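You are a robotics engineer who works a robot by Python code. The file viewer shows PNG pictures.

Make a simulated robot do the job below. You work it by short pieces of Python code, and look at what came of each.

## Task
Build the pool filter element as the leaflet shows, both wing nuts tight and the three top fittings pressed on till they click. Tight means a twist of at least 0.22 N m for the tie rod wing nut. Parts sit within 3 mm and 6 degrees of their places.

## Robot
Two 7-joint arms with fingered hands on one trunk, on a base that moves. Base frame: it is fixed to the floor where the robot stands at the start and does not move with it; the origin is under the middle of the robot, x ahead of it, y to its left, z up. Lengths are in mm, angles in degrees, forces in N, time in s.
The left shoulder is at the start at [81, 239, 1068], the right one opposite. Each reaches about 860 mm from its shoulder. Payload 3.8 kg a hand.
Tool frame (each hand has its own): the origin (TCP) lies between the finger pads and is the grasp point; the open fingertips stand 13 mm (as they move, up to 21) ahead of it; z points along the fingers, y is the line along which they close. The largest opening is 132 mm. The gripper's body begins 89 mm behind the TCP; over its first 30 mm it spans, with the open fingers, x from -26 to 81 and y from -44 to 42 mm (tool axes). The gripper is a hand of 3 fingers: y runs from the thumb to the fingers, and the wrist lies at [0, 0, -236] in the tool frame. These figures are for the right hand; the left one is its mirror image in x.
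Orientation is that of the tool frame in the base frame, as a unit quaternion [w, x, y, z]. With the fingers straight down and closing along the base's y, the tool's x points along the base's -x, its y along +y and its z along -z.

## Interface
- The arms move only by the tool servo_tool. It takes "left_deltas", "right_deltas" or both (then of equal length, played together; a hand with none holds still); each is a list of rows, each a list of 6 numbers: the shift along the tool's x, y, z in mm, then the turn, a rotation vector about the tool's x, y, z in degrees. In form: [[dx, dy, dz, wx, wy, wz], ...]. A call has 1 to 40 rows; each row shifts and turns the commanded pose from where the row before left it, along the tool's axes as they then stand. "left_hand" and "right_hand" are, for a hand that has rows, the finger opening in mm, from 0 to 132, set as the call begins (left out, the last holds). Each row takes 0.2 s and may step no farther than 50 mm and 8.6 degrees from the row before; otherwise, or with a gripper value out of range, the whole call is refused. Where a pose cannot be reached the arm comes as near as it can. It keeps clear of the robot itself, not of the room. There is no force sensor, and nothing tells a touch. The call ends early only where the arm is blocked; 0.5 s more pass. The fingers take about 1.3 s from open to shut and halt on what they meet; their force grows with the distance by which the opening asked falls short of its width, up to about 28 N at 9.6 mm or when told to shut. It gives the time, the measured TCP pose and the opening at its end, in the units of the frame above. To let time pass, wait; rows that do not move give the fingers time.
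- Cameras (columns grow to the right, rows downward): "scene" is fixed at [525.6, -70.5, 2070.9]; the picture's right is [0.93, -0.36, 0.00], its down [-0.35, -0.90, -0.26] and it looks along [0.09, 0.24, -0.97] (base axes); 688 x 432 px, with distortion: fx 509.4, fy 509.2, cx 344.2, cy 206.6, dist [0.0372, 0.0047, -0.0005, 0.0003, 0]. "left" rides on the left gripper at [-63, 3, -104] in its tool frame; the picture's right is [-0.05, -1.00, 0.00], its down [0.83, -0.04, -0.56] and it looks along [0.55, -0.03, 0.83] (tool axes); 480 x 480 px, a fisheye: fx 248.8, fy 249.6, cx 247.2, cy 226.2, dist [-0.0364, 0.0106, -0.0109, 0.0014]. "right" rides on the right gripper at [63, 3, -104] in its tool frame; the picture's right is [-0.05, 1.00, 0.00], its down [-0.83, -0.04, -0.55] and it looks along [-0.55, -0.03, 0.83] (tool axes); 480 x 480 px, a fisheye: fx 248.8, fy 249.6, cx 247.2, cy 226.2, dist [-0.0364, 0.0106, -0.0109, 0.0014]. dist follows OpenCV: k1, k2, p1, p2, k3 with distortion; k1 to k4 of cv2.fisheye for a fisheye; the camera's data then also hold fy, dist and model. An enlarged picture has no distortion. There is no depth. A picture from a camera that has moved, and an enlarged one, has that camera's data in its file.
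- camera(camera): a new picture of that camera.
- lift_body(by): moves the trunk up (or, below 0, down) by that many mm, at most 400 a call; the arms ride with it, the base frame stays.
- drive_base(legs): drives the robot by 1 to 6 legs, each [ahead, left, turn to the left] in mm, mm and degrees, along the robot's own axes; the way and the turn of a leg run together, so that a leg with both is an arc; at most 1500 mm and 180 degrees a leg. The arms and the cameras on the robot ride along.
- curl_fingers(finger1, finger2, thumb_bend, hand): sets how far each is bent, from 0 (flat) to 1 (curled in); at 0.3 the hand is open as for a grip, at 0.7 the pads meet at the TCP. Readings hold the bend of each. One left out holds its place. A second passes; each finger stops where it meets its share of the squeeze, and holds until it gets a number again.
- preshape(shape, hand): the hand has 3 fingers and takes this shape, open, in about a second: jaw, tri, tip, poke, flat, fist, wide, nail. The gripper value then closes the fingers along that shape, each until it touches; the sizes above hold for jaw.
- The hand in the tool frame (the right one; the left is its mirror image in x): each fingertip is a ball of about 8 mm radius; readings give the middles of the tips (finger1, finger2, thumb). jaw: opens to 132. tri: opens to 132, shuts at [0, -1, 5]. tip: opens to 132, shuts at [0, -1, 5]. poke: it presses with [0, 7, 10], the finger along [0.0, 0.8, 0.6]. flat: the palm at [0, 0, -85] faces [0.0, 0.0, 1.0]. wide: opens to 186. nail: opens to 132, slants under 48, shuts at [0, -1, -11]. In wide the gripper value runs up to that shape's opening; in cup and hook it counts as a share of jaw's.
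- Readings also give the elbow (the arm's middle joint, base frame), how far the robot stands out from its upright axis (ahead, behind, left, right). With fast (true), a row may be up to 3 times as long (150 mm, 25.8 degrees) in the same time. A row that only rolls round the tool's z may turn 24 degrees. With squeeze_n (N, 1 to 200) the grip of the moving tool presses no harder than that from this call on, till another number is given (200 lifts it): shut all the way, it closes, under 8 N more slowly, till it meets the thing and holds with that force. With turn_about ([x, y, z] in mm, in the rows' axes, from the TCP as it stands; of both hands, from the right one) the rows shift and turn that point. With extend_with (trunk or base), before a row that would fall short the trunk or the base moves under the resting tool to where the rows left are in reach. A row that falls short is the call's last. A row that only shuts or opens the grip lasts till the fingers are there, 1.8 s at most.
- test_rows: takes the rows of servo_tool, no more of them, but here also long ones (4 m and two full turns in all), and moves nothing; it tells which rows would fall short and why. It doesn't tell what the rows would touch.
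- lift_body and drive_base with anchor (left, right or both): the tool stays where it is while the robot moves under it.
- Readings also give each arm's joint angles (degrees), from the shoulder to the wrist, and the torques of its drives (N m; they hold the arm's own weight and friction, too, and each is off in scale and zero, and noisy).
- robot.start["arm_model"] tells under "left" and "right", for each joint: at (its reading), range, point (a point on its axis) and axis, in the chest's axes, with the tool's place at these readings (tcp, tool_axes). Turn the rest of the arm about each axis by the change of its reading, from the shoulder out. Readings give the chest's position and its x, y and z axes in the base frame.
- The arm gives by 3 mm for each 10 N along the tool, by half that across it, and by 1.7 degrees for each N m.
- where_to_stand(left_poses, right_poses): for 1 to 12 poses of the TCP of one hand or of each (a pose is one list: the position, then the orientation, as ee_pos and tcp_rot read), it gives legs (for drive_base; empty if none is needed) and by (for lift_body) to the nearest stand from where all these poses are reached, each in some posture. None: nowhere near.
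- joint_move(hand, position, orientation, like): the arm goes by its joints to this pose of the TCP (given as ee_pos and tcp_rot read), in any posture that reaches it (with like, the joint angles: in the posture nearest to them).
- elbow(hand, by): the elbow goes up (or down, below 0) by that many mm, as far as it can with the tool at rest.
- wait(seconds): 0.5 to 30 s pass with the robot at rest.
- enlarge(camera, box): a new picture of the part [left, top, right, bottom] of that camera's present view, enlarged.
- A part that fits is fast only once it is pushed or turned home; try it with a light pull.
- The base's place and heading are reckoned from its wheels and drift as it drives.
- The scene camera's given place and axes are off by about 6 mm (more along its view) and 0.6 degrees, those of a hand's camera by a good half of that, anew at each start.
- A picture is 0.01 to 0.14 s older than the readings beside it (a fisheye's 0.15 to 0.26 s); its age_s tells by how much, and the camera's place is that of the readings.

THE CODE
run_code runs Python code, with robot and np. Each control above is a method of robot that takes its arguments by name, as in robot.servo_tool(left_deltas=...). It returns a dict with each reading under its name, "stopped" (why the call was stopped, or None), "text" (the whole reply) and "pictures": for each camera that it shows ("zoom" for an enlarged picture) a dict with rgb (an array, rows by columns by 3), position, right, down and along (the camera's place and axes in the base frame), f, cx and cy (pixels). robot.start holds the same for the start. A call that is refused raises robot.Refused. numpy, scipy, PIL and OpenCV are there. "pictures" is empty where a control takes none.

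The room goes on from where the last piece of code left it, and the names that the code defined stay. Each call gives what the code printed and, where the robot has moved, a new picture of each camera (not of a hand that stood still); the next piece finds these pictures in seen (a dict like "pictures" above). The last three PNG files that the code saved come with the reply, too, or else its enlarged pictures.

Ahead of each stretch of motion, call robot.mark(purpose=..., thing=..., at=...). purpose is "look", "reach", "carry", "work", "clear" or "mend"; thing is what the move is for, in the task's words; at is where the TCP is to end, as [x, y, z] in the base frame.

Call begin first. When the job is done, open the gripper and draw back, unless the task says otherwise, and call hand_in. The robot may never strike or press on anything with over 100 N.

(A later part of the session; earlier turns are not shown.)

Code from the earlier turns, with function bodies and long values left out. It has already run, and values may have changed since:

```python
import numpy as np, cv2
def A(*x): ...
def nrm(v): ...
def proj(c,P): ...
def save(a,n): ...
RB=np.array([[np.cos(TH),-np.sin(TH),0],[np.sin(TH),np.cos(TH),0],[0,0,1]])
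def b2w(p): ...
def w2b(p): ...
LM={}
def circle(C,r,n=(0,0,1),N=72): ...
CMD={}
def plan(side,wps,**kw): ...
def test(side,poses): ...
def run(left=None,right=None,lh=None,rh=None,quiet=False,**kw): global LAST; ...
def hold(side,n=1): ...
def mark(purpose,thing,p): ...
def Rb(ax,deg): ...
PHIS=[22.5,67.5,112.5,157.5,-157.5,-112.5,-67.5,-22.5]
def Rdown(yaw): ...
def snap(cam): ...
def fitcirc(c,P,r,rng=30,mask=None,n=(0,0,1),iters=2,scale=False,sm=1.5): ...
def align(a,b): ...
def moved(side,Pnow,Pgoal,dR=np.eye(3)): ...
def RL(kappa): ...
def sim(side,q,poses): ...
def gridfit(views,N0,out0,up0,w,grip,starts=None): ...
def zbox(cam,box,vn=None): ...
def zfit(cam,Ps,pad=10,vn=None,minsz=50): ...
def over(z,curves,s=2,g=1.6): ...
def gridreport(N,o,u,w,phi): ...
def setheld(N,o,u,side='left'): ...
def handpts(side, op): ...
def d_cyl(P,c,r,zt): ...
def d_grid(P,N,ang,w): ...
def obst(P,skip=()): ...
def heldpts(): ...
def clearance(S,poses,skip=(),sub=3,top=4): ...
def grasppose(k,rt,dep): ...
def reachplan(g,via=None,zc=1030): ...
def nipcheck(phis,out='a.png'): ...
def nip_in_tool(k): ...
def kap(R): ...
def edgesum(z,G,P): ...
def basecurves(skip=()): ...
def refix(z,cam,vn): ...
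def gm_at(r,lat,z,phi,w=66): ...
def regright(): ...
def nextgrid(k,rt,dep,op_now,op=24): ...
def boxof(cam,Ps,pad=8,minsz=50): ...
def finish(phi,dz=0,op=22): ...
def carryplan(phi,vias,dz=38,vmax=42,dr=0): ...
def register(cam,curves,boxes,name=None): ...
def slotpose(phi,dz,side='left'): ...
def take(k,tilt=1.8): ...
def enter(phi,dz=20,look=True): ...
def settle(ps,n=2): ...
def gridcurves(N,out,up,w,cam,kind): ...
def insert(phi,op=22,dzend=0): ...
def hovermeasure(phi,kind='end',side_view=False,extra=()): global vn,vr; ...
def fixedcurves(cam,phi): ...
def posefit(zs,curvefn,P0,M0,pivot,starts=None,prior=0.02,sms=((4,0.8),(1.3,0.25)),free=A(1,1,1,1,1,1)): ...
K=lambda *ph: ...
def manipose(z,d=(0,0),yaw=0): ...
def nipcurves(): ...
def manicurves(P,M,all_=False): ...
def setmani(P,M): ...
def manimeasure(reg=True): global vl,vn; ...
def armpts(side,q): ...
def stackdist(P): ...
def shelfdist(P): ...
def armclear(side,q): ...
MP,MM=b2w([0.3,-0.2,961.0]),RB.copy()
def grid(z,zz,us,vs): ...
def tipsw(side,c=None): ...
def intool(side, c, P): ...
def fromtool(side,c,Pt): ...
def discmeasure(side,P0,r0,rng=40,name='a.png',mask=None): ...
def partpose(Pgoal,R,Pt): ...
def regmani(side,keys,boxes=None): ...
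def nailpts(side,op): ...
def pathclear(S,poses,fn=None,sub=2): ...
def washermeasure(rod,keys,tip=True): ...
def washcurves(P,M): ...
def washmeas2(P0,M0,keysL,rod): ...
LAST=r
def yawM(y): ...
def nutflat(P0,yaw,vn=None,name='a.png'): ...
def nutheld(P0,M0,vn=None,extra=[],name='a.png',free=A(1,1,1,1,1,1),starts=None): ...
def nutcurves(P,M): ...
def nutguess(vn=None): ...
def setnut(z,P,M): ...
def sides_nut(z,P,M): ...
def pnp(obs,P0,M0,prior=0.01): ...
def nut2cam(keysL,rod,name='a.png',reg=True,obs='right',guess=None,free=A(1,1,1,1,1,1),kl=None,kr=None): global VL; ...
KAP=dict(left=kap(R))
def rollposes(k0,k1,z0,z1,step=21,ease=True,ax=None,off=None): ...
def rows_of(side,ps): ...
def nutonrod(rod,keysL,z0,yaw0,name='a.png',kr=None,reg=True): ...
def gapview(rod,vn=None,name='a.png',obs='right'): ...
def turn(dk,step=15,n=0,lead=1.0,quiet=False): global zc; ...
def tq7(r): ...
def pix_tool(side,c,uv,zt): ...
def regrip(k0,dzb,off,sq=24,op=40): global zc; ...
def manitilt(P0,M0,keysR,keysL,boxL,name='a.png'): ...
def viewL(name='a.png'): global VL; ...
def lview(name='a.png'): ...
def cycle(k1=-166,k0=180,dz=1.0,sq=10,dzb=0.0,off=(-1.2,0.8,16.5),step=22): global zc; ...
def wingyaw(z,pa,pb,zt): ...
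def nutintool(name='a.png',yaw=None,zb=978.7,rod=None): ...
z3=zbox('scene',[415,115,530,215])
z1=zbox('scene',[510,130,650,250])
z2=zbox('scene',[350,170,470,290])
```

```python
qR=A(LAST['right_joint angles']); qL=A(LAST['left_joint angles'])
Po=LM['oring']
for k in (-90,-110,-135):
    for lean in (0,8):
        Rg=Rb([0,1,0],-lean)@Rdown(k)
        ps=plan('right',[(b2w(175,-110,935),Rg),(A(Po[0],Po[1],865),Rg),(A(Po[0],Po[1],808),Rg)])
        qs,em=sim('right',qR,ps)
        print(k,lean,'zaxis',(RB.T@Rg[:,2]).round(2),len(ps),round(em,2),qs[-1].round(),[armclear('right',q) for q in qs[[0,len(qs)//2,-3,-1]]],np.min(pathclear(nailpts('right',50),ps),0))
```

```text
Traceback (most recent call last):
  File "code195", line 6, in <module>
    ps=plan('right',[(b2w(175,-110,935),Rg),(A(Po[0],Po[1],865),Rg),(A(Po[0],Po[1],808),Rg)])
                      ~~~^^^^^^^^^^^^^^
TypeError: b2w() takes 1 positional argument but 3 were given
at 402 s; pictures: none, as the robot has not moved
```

```python
B=lambda u,v,z: b2w(A(u,v,z))
print(w2b(B(175,-110,935)))
for k in (-90,-110,-135):
    for lean in (0,8):
        Rg=Rb([0,1,0],-lean)@Rdown(k)
        ps=plan('right',[(B(175,-130,935),Rg),(A(Po[0],Po[1],865),Rg),(A(Po[0],Po[1],808),Rg)])
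        qs,em=sim('right',qR,ps)
        print(k,lean,'zaxis',(RB.T@Rg[:,2]).round(2),len(ps),round(em,2),qs[-1].round(),[tuple(map(float,armclear('right',q))) for q in qs[[0,len(qs)//2,-3,-1]]],np.min(pathclear(nailpts('right',50),ps),0))
```

```text
[ 175. -110.  935.]
-90 0 zaxis [ 0.  0. -1.] 11 0.03 [ 108.   34.  -72.   61.   86.  -88. -129.] [(243.0, 127.0, 159.0), (159.0, 74.0, 14.0), (90.0, 65.0, 9.0), (64.0, 65.0, 46.0)] [32 69]
-90 8 zaxis [ 0.14 -0.   -0.99] 11 0.02 [ 107.   38.  -72.   73.   79.  -84. -121.] [(242.0, 127.0, 161.0), (151.0, 65.0, 43.0), (84.0, 48.0, 33.0), (54.0, 43.0, 63.0)] [27 86]
-110 0 zaxis [ 0.  0. -1.] 11 0.03 [ 109.   34.  -73.   61.   87.  -88. -109.] [(243.0, 127.0, 160.0), (160.0, 74.0, 14.0), (91.0, 65.0, 9.0), (65.0, 65.0, 46.0)] [31 58]
-110 8 zaxis [ 0.14 -0.   -0.99] 11 0.02 [ 107.   38.  -73.   73.   80.  -84. -101.] [(243.0, 127.0, 162.0), (151.0, 65.0, 43.0), (85.0, 48.0, 33.0), (55.0, 43.0, 63.0)] [26 72]
-135 0 zaxis [ 0.  0. -1.] 12 0.02 [109.  34. -74.  61.  88. -87. -84.] [(245.0, 129.0, 163.0), (160.0, 73.0, 13.0), (92.0, 65.0, 10.0), (66.0, 65.0, 46.0)] [33 50]
-135 8 zaxis [ 0.14 -0.   -0.99] 12 0.02 [108.  39. -74.  73.  81. -83. -76.] [(245.0, 129.0, 164.0), (150.0, 63.0, 42.0), (85.0, 48.0, 34.0), (55.0, 43.0, 63.0)] [27 60]
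at 402 s; pictures: none, as the robot has not moved
```

```python
Rg=Rb([0,1,0],-10)@Rdown(-100)
Ph=B(204,-42,850)
psR=plan('right',[(B(150,-130,930),Rg),(Ph,Rg)])
qs,em=sim('right',qR,psR); print(len(psR),em,qs[-1].round(),[tuple(map(float,armclear('right',q))) for q in qs],pathclear(nailpts('right',132),psR))
mark('clear','wing nut',CMD['left'][0]+A(0,0,42))
r=turn(-12,step=8,quiet=True); print('tq',tq7(r))
p,R=CMD['left']
Rpark=Rb([1,0,0],-15)@RL(90)
psL=plan('left',[(p+A(0,0,45),R),(B(5,60,1060),RL(20)),(B(10,190,1030),Rb([1,0,0],-10)@RL(75)),(B(15,215,995),Rpark)])
qs,em=sim('left',A(r['left_joint angles']),psL); print(len(psL),em,qs[-1].round(),qs[:,1].round(),[tuple(map(float,armclear('left',q))) for q in qs[::3]],pathclear(handpts('left',40),psL))
```

```text
10 0.01551495697979167 [ 110.   42.  -71.   80.   80.  -87. -108.] [(242.0, 126.0, 164.0), (216.0, 104.0, 144.0), (192.0, 87.0, 125.0), (172.0, 69.0, 105.0), (154.0, 56.0, 87.0), (136.0, 44.0, 72.0), (118.0, 35.0, 62.0), (101.0, 34.0, 51.0), (89.0, 36.0, 47.0), (82.0, 37.0, 46.0)] [(110, 138), (79, 128), (52, 122), (27, 121), (3, 110), (-15, 105), (-25, 108), (-26, 115), (-22, 124), (-18, 128)]
tq -0.02
21 0.09819802902889595 [137.  90. -91. 119. -58.  79.  56.] [28. 30. 33. 35. 38. 41. 44. 46. 49. 52. 55. 59. 63. 67. 71. 75. 79. 83. 87. 89. 90.] [(184.0, 64.0, 190.0), (215.0, 86.0, 190.0), (230.0, 88.0, 190.0), (241.0, 95.0, 190.0), (244.0, 97.0, 185.0), (244.0, 102.0, 183.0), (249.0, 119.0, 182.0)] [(19, 187), (39, 182), (34, 175), (31, 170), (33, 165), (34, 162), (38, 160), (39, 159), (40, 159), (42, 161), (46, 163), (50, 166), (48, 169), (46, 174), (51, 180), (61, 187), (76, 189), (90, 188), (95, 186), (95, 185), (96, 186)]
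at 403 s; pictures: scene, left
```

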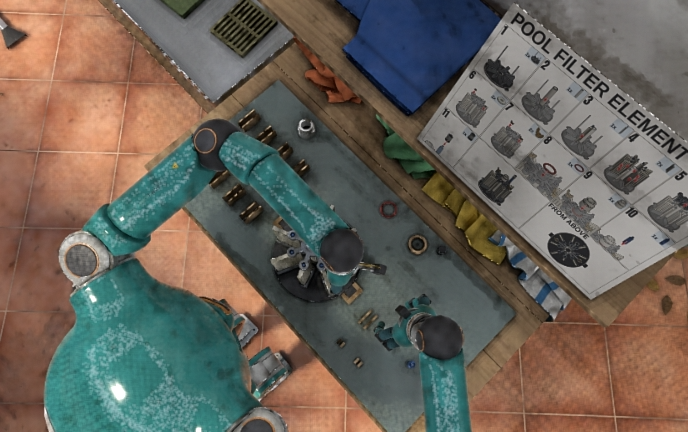

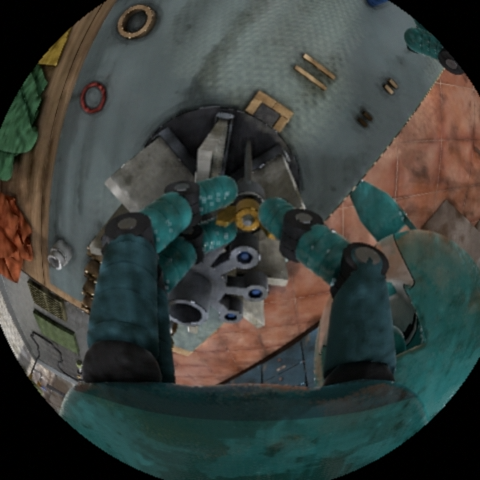

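```python
mark('reach','O-ring',Ph)
r=robot.preshape(shape='nail',hand='right'); LAST=r
psR=plan('right',[(B(160,-150,930),Rg),(Ph,Rg)])
print(len(psR),pathclear(nailpts('right',50),psR))
psL2=hold('left',1)+psL+[psL[-1]]*1
nR=len(psL2)-len(psR)-2
psR2=hold('right',nR)+psR+[psR[-1]]*2
print(test('left',psL2)); print(test('right',psR2))
r=run(left=psL2,right=psR2,lh=40,rh=48,squeeze_n=26)
Pm,rr,z=discmeasure('right',A(Po[0],Po[1],813.2),21.5)
```

```text
10 [(108, 168), (88, 149), (69, 130), (55, 113), (42, 102), (31, 99), (21, 105), (18, 115), (20, 123), (22, 128)]
left 23 every row is in reach | left fingertips at the last pose, as now bent (base frame): [[462.0, 359.0, 987.0], [470.0, 338.0, 993.0], [493.0, 360.0, 991.0]]
{'stopped': None, 'text': 'every row is in reach\nleft fingertips at the last pose, as now bent (base frame): [[462.0, 359.0, 987.0], [470.0, 338.0, 993.0], [493.0, 360.0, 991.0]]', 'every row is in reach': '', 'left fingertips at the last pose, as now bent (base frame)': [[462.0, 359.0, 987.0], [470.0, 338.0, 993.0], [493.0, 360.0, 991.0]], 'pictures': {}}
right 23 every row is in reach | right fingertips at the last pose, as now bent (base frame): [[682.0, 162.0, 832.0], [677.0, 185.0, 833.0], [820.0, 203.0, 858.0]]
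{'stopped': None, 'text': 'every row is in reach\nright fingertips at the last pose, as now bent (base frame): [[682.0, 162.0, 832.0], [677.0, 185.0, 833.0], [820.0, 203.0, 858.0]]', 'every row is in reach': '', 'right fingertips at the last pose, as now bent (base frame)': [[682.0, 162.0, 832.0], [677.0, 185.0, 833.0], [820.0, 203.0, 858.0]], 'pictures': {}}
t 410.8 rows 23
left at [ 16.28 214.29 995.7 ] err [ 1.28 -0.71  0.7 ] rot [ 0.3   0.18 -0.41] grip 40.5
   q [137.9, 90.1, -92.0, 119.2, -57.6, 78.5, 55.4] tq [9.5, -0.7, 5.73, -2.5, -0.01, -0.17, -0.07] tips [[-12.3, 28.6, 4.8], [12.1, 27.4, 5.2], [-0.1, -28.8, 3.8]]
right at [204.66 -41.54 851.2 ] err [0.66 0.46 1.2 ] rot [-0.12  0.24  0.12] grip 48.9
   q [109.2, 41.6, -70.1, 79.3, 79.6, -87.5, -108.5] tq [14.5, 3.02, 8.01, -0.73, -0.13, -0.01, -0.23] tips [[11.8, 32.3, -11.5], [-12.6, 32.2, -10.9], [-0.1, -33.5, -12.2]]
bench [213.56 -35.32 813.2 ] r 21.71 in tool [-6.35 -1.73 38.84]
at 411 s; pictures: scene, right, left, a.png
```

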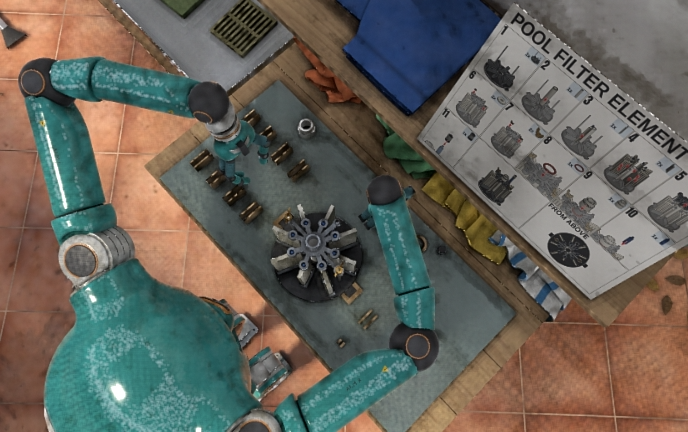

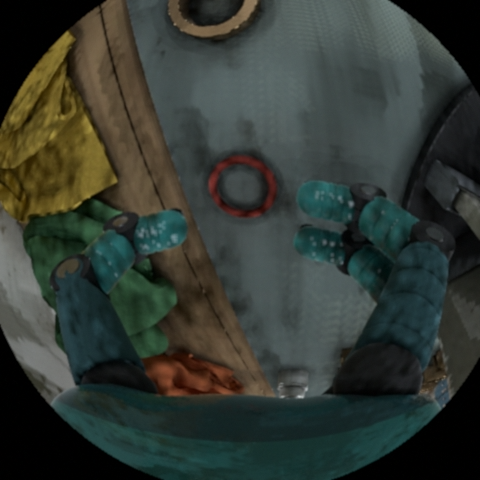

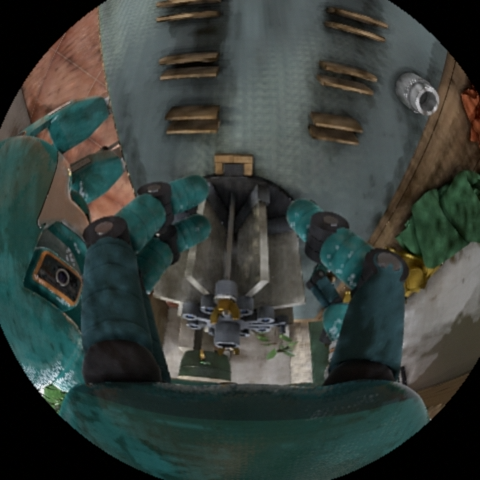

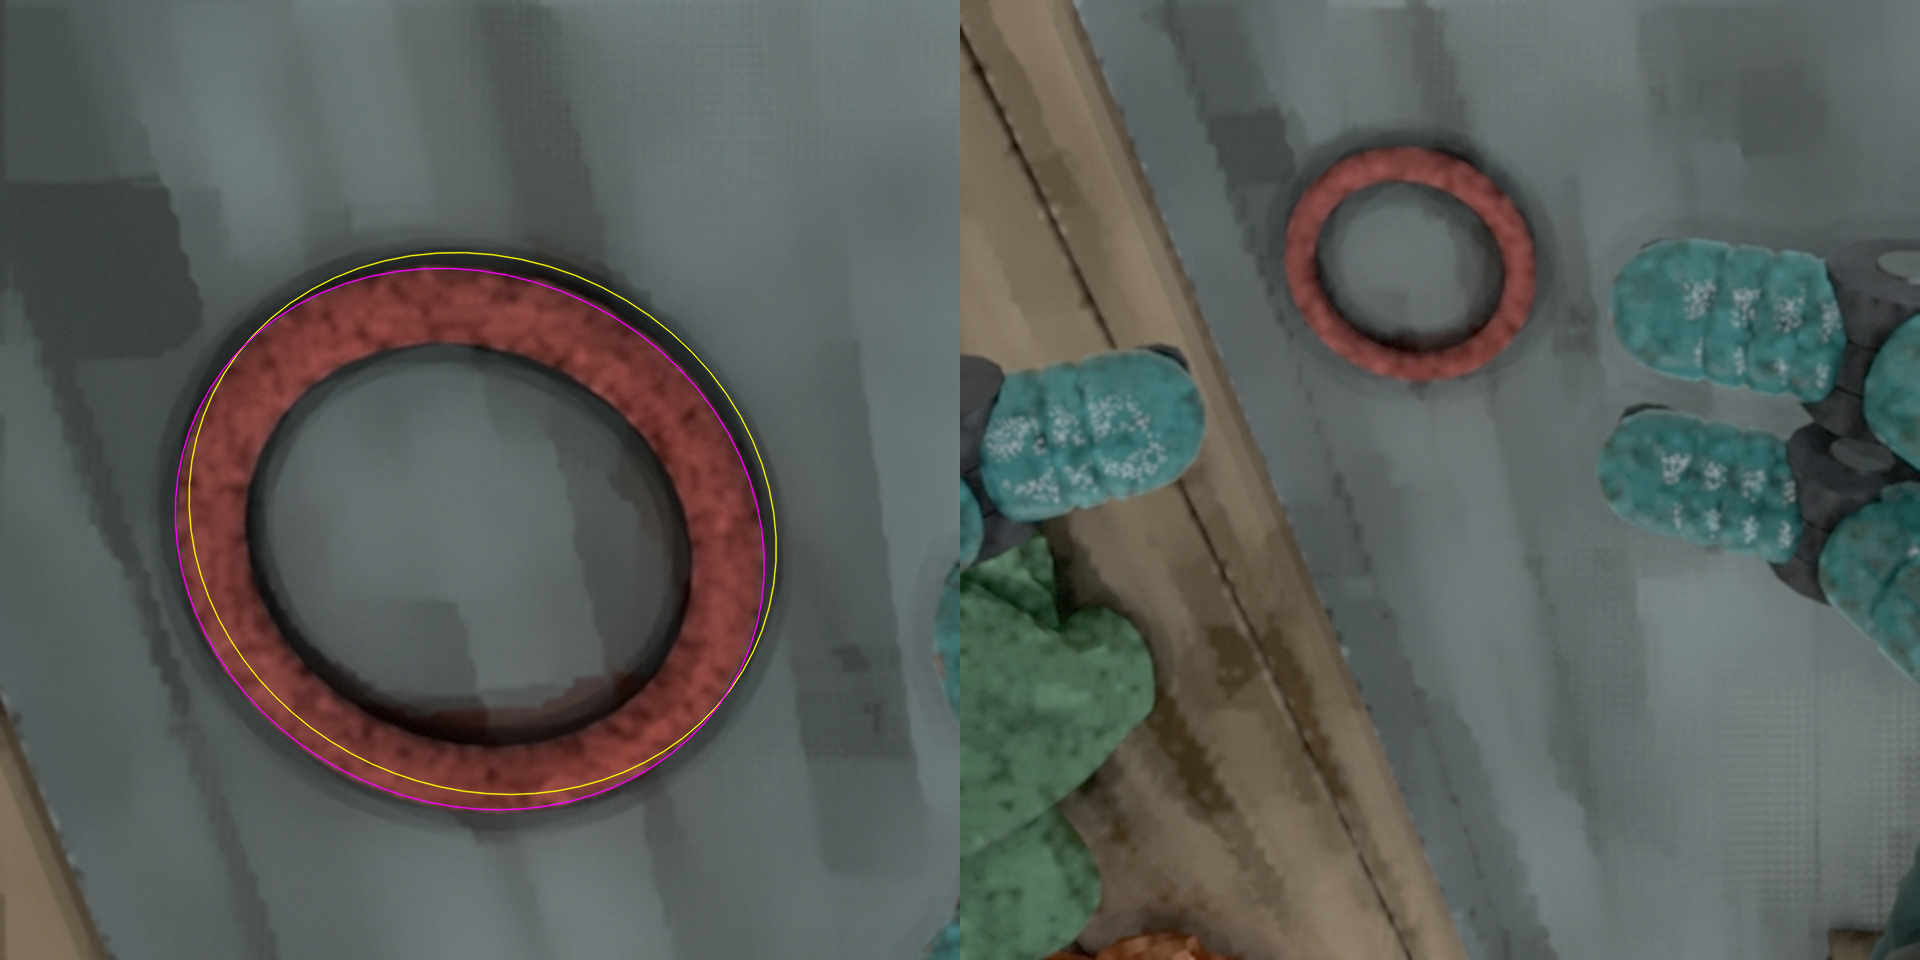

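```python
R0=Rdown(-100)
Pc=Pm-RB@A(0.4,0.3,0)
ps=plan('right',[(A(Pc[0],Pc[1],820),R0)],vmax=14)+[(A(Pc[0],Pc[1],z_),R0) for z_ in (814,809.5,807.3)]
qs,em=sim('right',A(r['right_joint angles']),ps); print(len(ps),[tuple(map(float,armclear('right',q))) for q in qs])
mark('reach','O-ring',ps[-1][0])
r=run(right=settle(ps,1))
snap('right'); z=zbox('right',[150,120,350,320]); P1,rr=fitcirc(z,Pm,21.7,rng=25)
print(w2b(P1),intool('right',z,P1)); save(over(z,[circle(P1,21.7)],2,1.4),'a.png')
```

```text
7 [(80.0, 42.0, 42.0), (77.0, 51.0, 35.0), (72.0, 62.0, 34.0), (70.0, 65.0, 34.0), (66.0, 65.0, 40.0), (64.0, 65.0, 44.0), (62.0, 65.0, 46.0)]
t 412.9 rows 8
right at [212.93 -35.29 809.9 ] err [-0.23  0.33  2.6 ] rot [-0.16  0.04  0.  ] grip 48.9
   q [107.7, 33.1, -70.2, 60.7, 84.3, -89.5, -119.4] tq [13.83, 2.42, 6.58, -0.28, 0.06, 0.03, -0.2] tips [[11.8, 32.3, -11.5], [-12.6, 32.2, -10.9], [-0.1, -33.5, -12.2]]
[213.12 -35.14 813.2 ] [ 0.94 -0.66 -4.36]
at 413 s; pictures: scene, right, a.png
```

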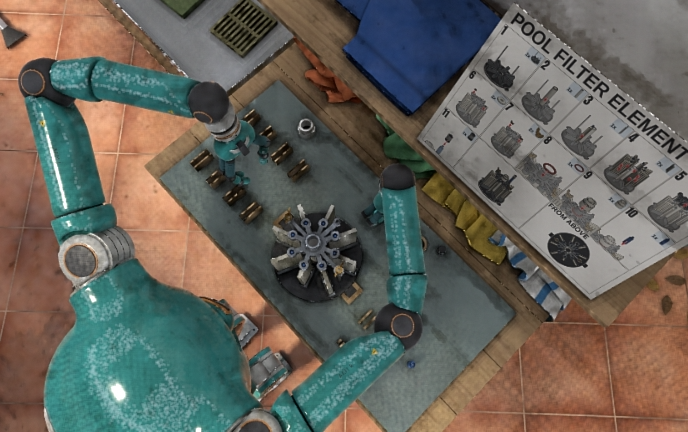

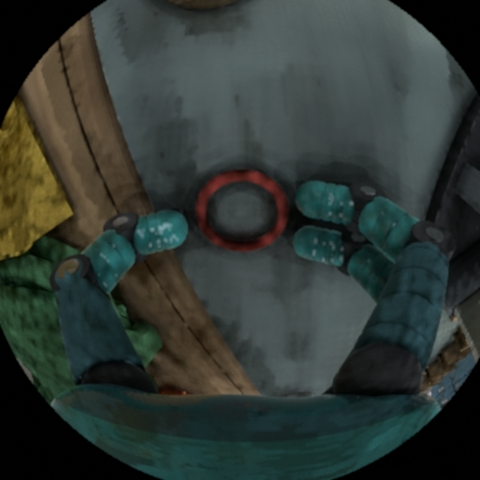

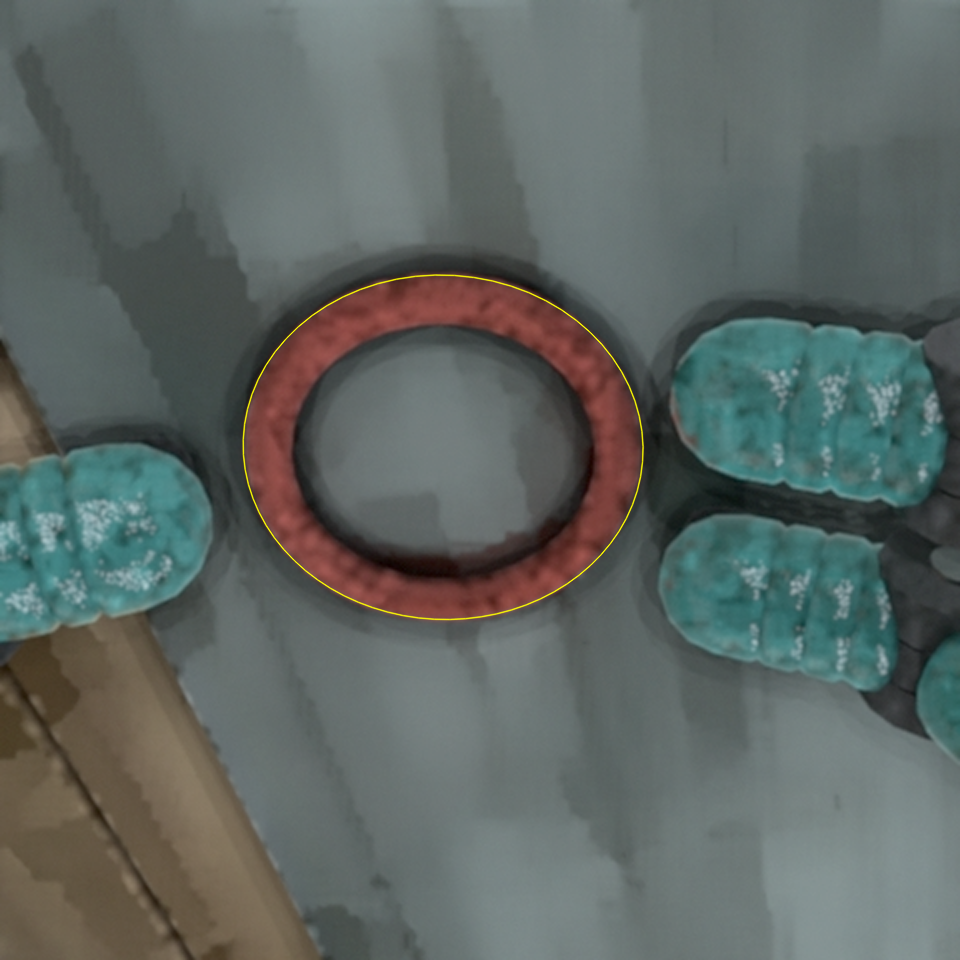

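```python
mark('reach','O-ring',CMD['right'][0])
r=run(right=hold('right',4),rh=0,squeeze_n=5)
p,R=CMD['right']
mark('carry','O-ring',p+A(0,0,22))
r=run(right=settle([(p+A(0,0,d),R) for d in (6,14,22)],1))
snap('right'); z=zbox('right',[150,120,350,320]); save(over(z,[circle(fromtool('right',z,(0.9,-0.6,-4.4)),21.7)],2,1.4),'a.png')
```

```text
t 414.4 rows 4
right at [212.74 -34.68 810.  ] err [-0.41  0.94  2.7 ] rot [-0.04 -0.16  0.  ] grip 35.3
   q [107.8, 33.1, -70.2, 60.8, 84.3, -89.4, -119.3] tq [13.0, 3.35, 6.52, -0.03, -0.25, -0.05, -0.19] tips [[12.3, 25.4, -11.0], [-11.8, 25.5, -11.3], [-0.4, -26.3, -12.2]]
t 415.4 rows 4
right at [213.51 -34.13 829.4 ] err [0.35 1.49 0.1 ] rot [-0.2  -0.11  0.  ] grip 34.0
   q [109.2, 33.8, -69.2, 61.3, 85.0, -91.5, -119.1] tq [15.29, 3.48, 7.74, -0.57, 0.05, -0.16, -0.21] tips [[12.3, 25.4, -11.0], [-11.6, 23.8, -10.6], [-0.4, -26.3, -12.2]]
at 415 s; pictures: scene, right, a.png
```

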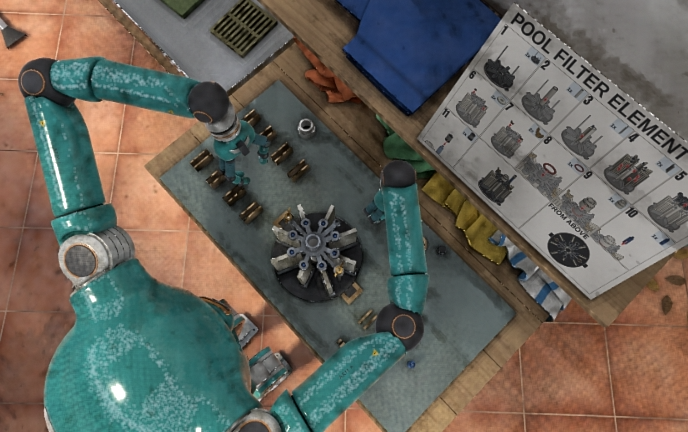

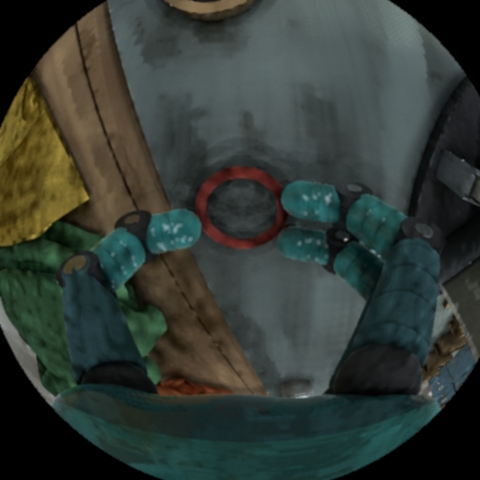

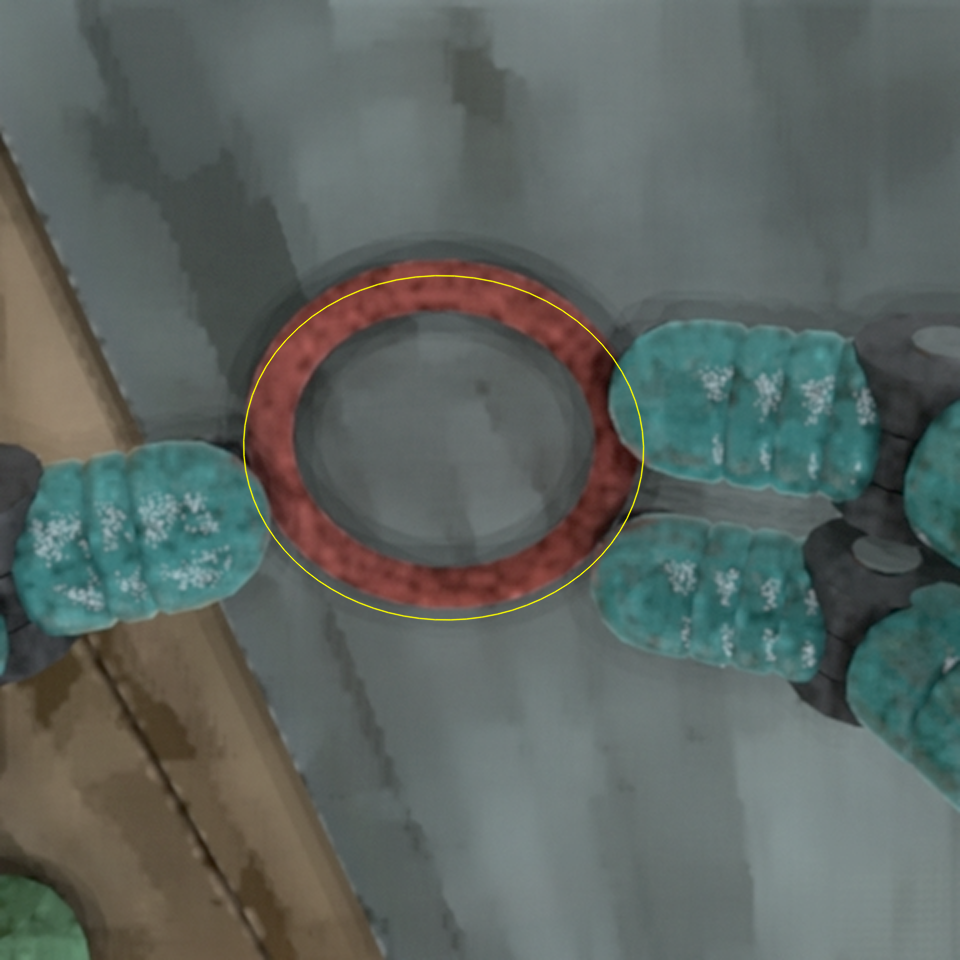

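```python
def stackdist(P):
    P=w2b(P); P=np.atleast_2d(P)
    def dc(c,r,zt):
        dr=np.hypot(P[:,0]-c[0],P[:,1]-c[1])-r; dz=P[:,2]-zt
        return np.where((dr>0)&(dz>0),np.hypot(dr,dz),np.maximum(dr,dz))
    return np.min([dc(*o) for o in OBST],0)
OBST=[((0,0),103,962),((0,0),61,977),((0,0),16,1005),((0,80),17,1001),((0,-80),17,1001),((70,0),8,989)]
qR=A(r['right_joint angles'])
Pn=MP+MM@A(0,0,43.3); print(w2b(Pn))
Pt=A(2.4,-0.5,-4.4)
Rn=Rdown(-90); goal=partpose(Pn+A(0,0,11),Rn,Pt)
L=lambda a,k: Rb([0,1,0],-a)@Rdown(k)
for wps in ([(B(195,-60,880),L(10,-100)),(B(160,-70,1000),L(10,-98)),(B(70,-30,1045),L(4,-94)),(goal[0]+A(0,0,22),Rn),goal],
            [(B(195,-55,880),L(12,-100)),(B(165,-55,990),L(12,-98)),(B(90,-25,1040),L(5,-94)),(goal[0]+A(0,0,20)+RB@A(8,0,0),Rn),goal]):
    ps=plan('right',wps,vmax=36)
    qs,em=sim('right',qR,ps); print(len(ps),round(em,2),qs[-1].round(),[tuple(map(int,armclear('right',q))) for q in qs],pathclear(nailpts('right',36),ps))
```

```text
[   0.3   -0.2 1004.3]
13 0.04 [ 123.   44.  -58.  106.  107. -106.  -87.] [(79, 56, 23), (92, 42, 34), (106, 38, 46), (126, 46, 50), (146, 64, 53), (164, 82, 60), (173, 82, 79), (178, 85, 102), (182, 88, 126), (180, 78, 153), (173, 69, 181), (163, 56, 195), (155, 45, 195)] [(38, 126), (27, 108), (18, 92), (13, 79), (25, 67), (42, 64), (43, 79), (43, 93), (46, 112), (36, 139), (31, 168), (20, 187), (10, 191)]
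12 0.06 [ 123.   44.  -58.  106.  107. -106.  -87.] [(78, 54, 25), (89, 37, 43), (105, 34, 53), (126, 45, 55), (146, 66, 58), (162, 73, 70), (170, 78, 90), (177, 87, 113), (175, 76, 142), (170, 66, 172), (163, 56, 190), (155, 45, 195)] [(37, 125), (23, 109), (14, 93), (12, 80), (25, 66), (33, 74), (36, 85), (46, 100), (34, 129), (28, 161), (19, 183), (10, 191)]
at 415 s; pictures: none, as the robot has not moved
```

```python
wps=[(B(198,-68,880),L(10,-100)),(B(160,-85,1000),L(10,-98)),(B(70,-35,1045),L(4,-94)),(goal[0]+A(0,0,20)+RB@A(6,-3,0),Rn),goal]
ps=plan('right',wps,vmax=34)
qs,em=sim('right',qR,ps); print(len(ps),round(em,2),np.min([armclear('right',q) for q in qs],0),pathclear(nailpts('right',36),ps))
mark('carry','O-ring',goal[0])
r=run(right=settle(ps,2))
snap('right'); snap('left')
z=zbox('right',[170,130,320,280]); zl=zfit('left',[circle(Pn+A(0,0,-26),40),circle(Pn+A(0,0,25),40)],pad=3)
Pr=fromtool('right',z,Pt)
cs=list(manicurves(MP,MM).values())
save(np.hstack([over(z,cs+[(circle(Pr,21.7),(255,0,255))],2,1.5),over(zl,cs+[(circle(Pr,21.7),(255,0,255))],2,1.5)]),'a.png')
```

```text
13 0.04 [79. 43. 23.] [(39, 126), (31, 108), (24, 91), (18, 78), (29, 67), (44, 64), (51, 78), (47, 91), (48, 109), (36, 136), (29, 164), (20, 184), (10, 191)]
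t 418.5 rows 15
right at [  -0.57    2.59 1011.3 ] err [-0.37  0.39  0.4 ] rot [0.25 0.03 0.25] grip 34.4
   q [129.2, 47.1, -66.5, 106.1, 111.2, -99.2, -89.1] tq [10.87, 2.34, 8.08, -1.84, 0.1, -0.04, -0.26] tips [[12.3, 25.4, -11.0], [-11.6, 23.8, -10.6], [-0.4, -26.3, -12.2]]
at 419 s; pictures: scene, right, a.png
```

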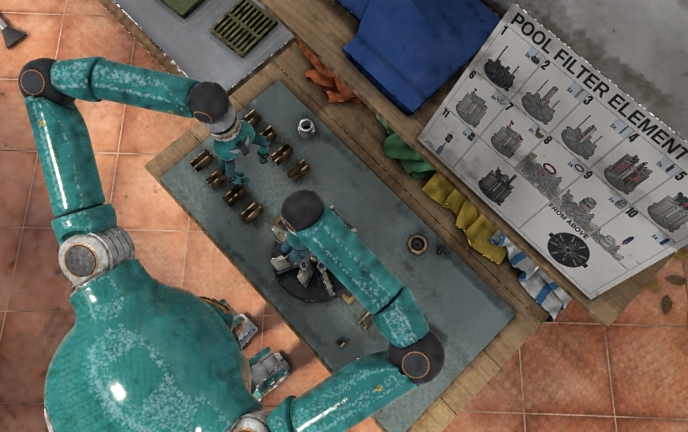

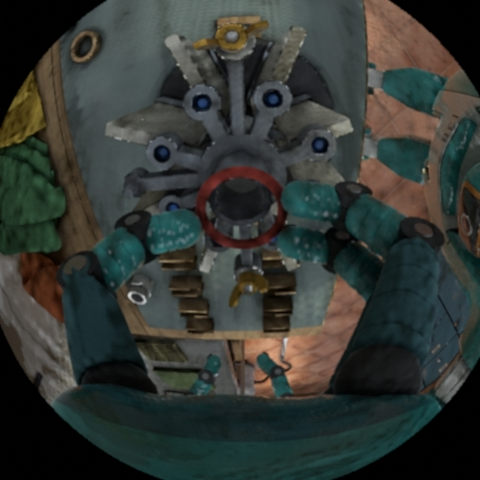

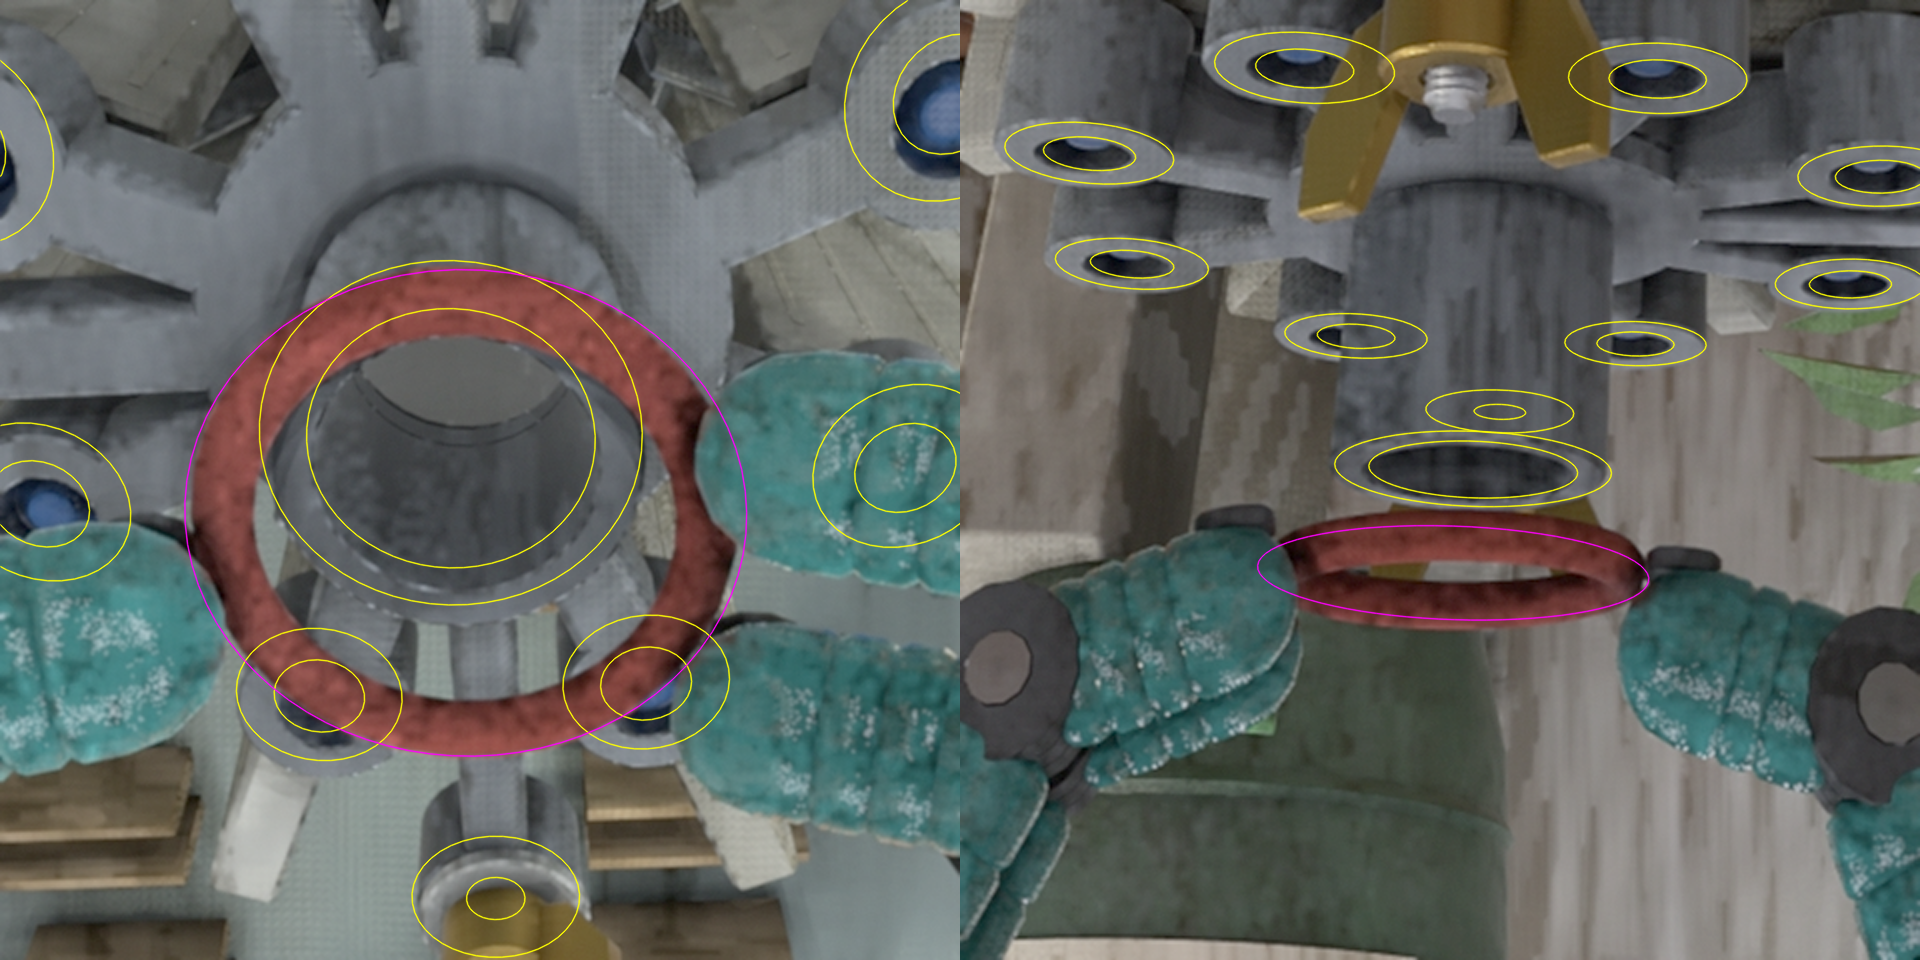

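```python
print(PHIS)
vnR,zsR=regmani('right',K(-22.5,-67.5,-112.5,-157.5) if -22.5 in PHIS else K(337.5,292.5,247.5,202.5))
vnL,zsL=regmani('left',K(22.5,157.5)+[('no',0),('ni',0)]+ (K(-22.5,-157.5) if -22.5 in PHIS else K(337.5,202.5)))
z=zbox('right',[170,130,320,280],vn=vnR); zl=zfit('left',[circle(Pn+A(0,0,-10),30),circle(Pn+A(0,0,20),30)],pad=3,vn=vnL)
def torus_sil(c,P,n,R_=19.05,r_=2.65,N=90):
    C=circle(P,R_,n,N); t=np.cross(n,C-P); t/=np.linalg.norm(t,axis=1)[:,None]
    d=C-c['position']; s=np.cross(t,d); s/=np.linalg.norm(s,axis=1)[:,None]
    return C+r_*s, C-r_*s
def redness(c):
    im=c['rgb'].astype(float); return (im[...,0]-0.5*(im[...,1]+im[...,2]))/(im.sum(2)/3+20)
from scipy.ndimage import gaussian_filter, map_coordinates
def ringfit(cams,P0,n0=A(0,0,1),fixR=True):
    # silhouette fit: redness just inside minus just outside
    ims=[gaussian_filter(np.clip(redness(c),0,0.45),2.5) for c in cams]
    def un(x): return P0+RB@x[:3], nrm(n0+RB@A(np.radians(x[3]),np.radians(x[4]),0)), 19.05+(0 if fixR else x[5]), 2.65+(0 if fixR else x[6])
    def cost(x):
        P,n,R_,r_=un(x); s=0
        for c,im in zip(cams,ims):
            for dr,sg in ((-0.45,1),(0.45,-1)):
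                for C in torus_sil(c,P,n,R_,r_+dr):
                    uv=proj(c,C); s+=sg*map_coordinates(im,[uv[:,1],uv[:,0]],order=1,mode='nearest').mean()
        return -s
    from scipy.optimize import minimize
    best=min([minimize(cost,np.r_[d,0,0,0,0],method='Powell',options=dict(xtol=0.01)) for d in ([0,0,0],[1,0,0],[0,1,0],[0,-1,0],[-1,0,0],[0,0,1])],key=lambda s:s.fun)
    return un(best.x)
Pr=fromtool('right',z,Pt)
P_,n_,R_,r_=ringfit([z,zl],Pr,fixR=False)
print('ring',w2b(P_),RB.T@n_,R_,r_,'neck',w2b(Pn),'intool',intool('right',z,P_))
cs=list(manicurves(MP,MM).values())
save(np.hstack([over(c,cs+[(C,(0,255,255)) for C in torus_sil(c,P_,n_,R_,r_)],2,1.5) for c in (z,zl)]),'a.png')
```

```text
[22.5, 67.5, 112.5, 157.5, -157.5, -112.5, -67.5, -22.5]
vn [-0.13 -1.99 -0.54  0.04  0.02 -0.02] shift [ 0.04 -1.96 -0.66] -17.407725269011657 -9.832779600248331
vn [-0.33  0.27  0.88  0.03  0.12 -0.03] shift [-0.3  -0.85 -0.38] -80.40237959158294 -62.85229018125514
ring [  -0.82    0.   1014.48] [ 0.02 -0.03  1.  ] 18.78558444254794 2.447934278857213 neck [   0.3   -0.2 1004.3] intool [ 2.57 -0.68 -3.95]
at 419 s; pictures: a.png
```

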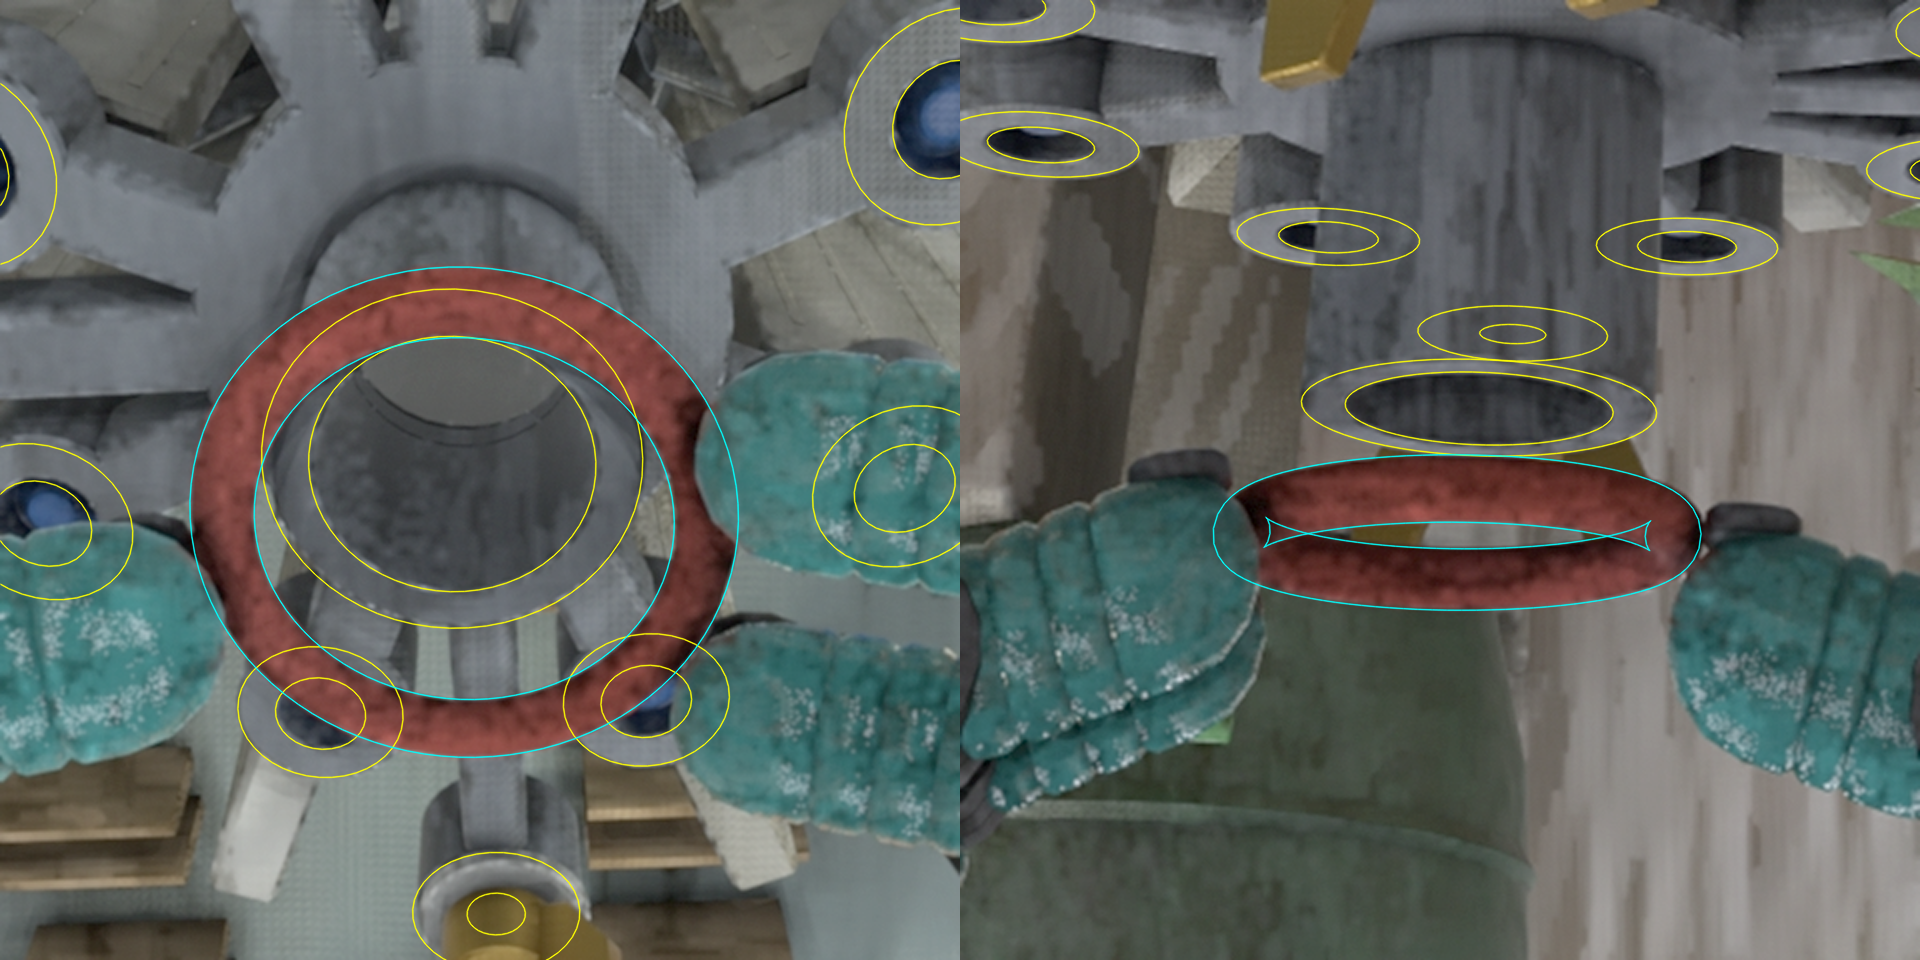

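```python
dR=align(n_,A(0,0,1))
tgt=B(0.15,-0.2,0)
ps=[moved('right',P_,tgt+A(0,0,z_),dR) for z_ in (1012,1009.5,1007,1004,1001,998)]
mark('carry','O-ring',ps[-1][0])
r=run(right=settle(ps,1))
def ringlook(zg):
    vnR,zsR=regmani('right',K(-22.5,-67.5,-112.5,-157.5))
    z=zbox('right',[170,130,320,280],vn=vnR); snap('left'); zl=zfit('left',[circle(Pn+A(0,0,-25),35),circle(Pn+A(0,0,5),35)],pad=3,vn=vnL)
    P,n,_,_=ringfit([z,zl],tgt+A(0,0,zg))
    print('ring',w2b(P),RB.T@n,'intool',intool('right',z,P))
    cs=list(manicurves(MP,MM).values())
    save(np.hstack([over(c,cs+[(C,(0,255,255)) for C in torus_sil(c,P,n)],2,1.5) for c in (z,zl)]),'a.png'); return P,n
P_,n_=ringlook(998)
```

```text
t 420.0 rows 7
right at [ -0.25   3.1  996.1 ] err [-1.09  1.2   1.73] rot [0.29 0.   0.26] grip 33.7
   q [128.3, 46.5, -67.8, 107.8, 108.6, -98.6, -87.9] tq [10.93, 1.92, 7.81, -1.87, -0.11, -0.07, -0.23] tips [[12.1, 25.3, -11.0], [-11.6, 23.8, -10.6], [-0.4, -26.3, -12.2]]
vn [ 0.09 -1.18 -1.21  0.05  0.02 -0.04] shift [-0.18 -1.64  0.38] -17.493494950173062 -10.36144782848031
ring [  0.9    1.41 996.63] [-0.01 -0.07  1.  ] intool [ 0.77 -1.05 -0.49]
at 420 s; pictures: scene, right, a.png
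```

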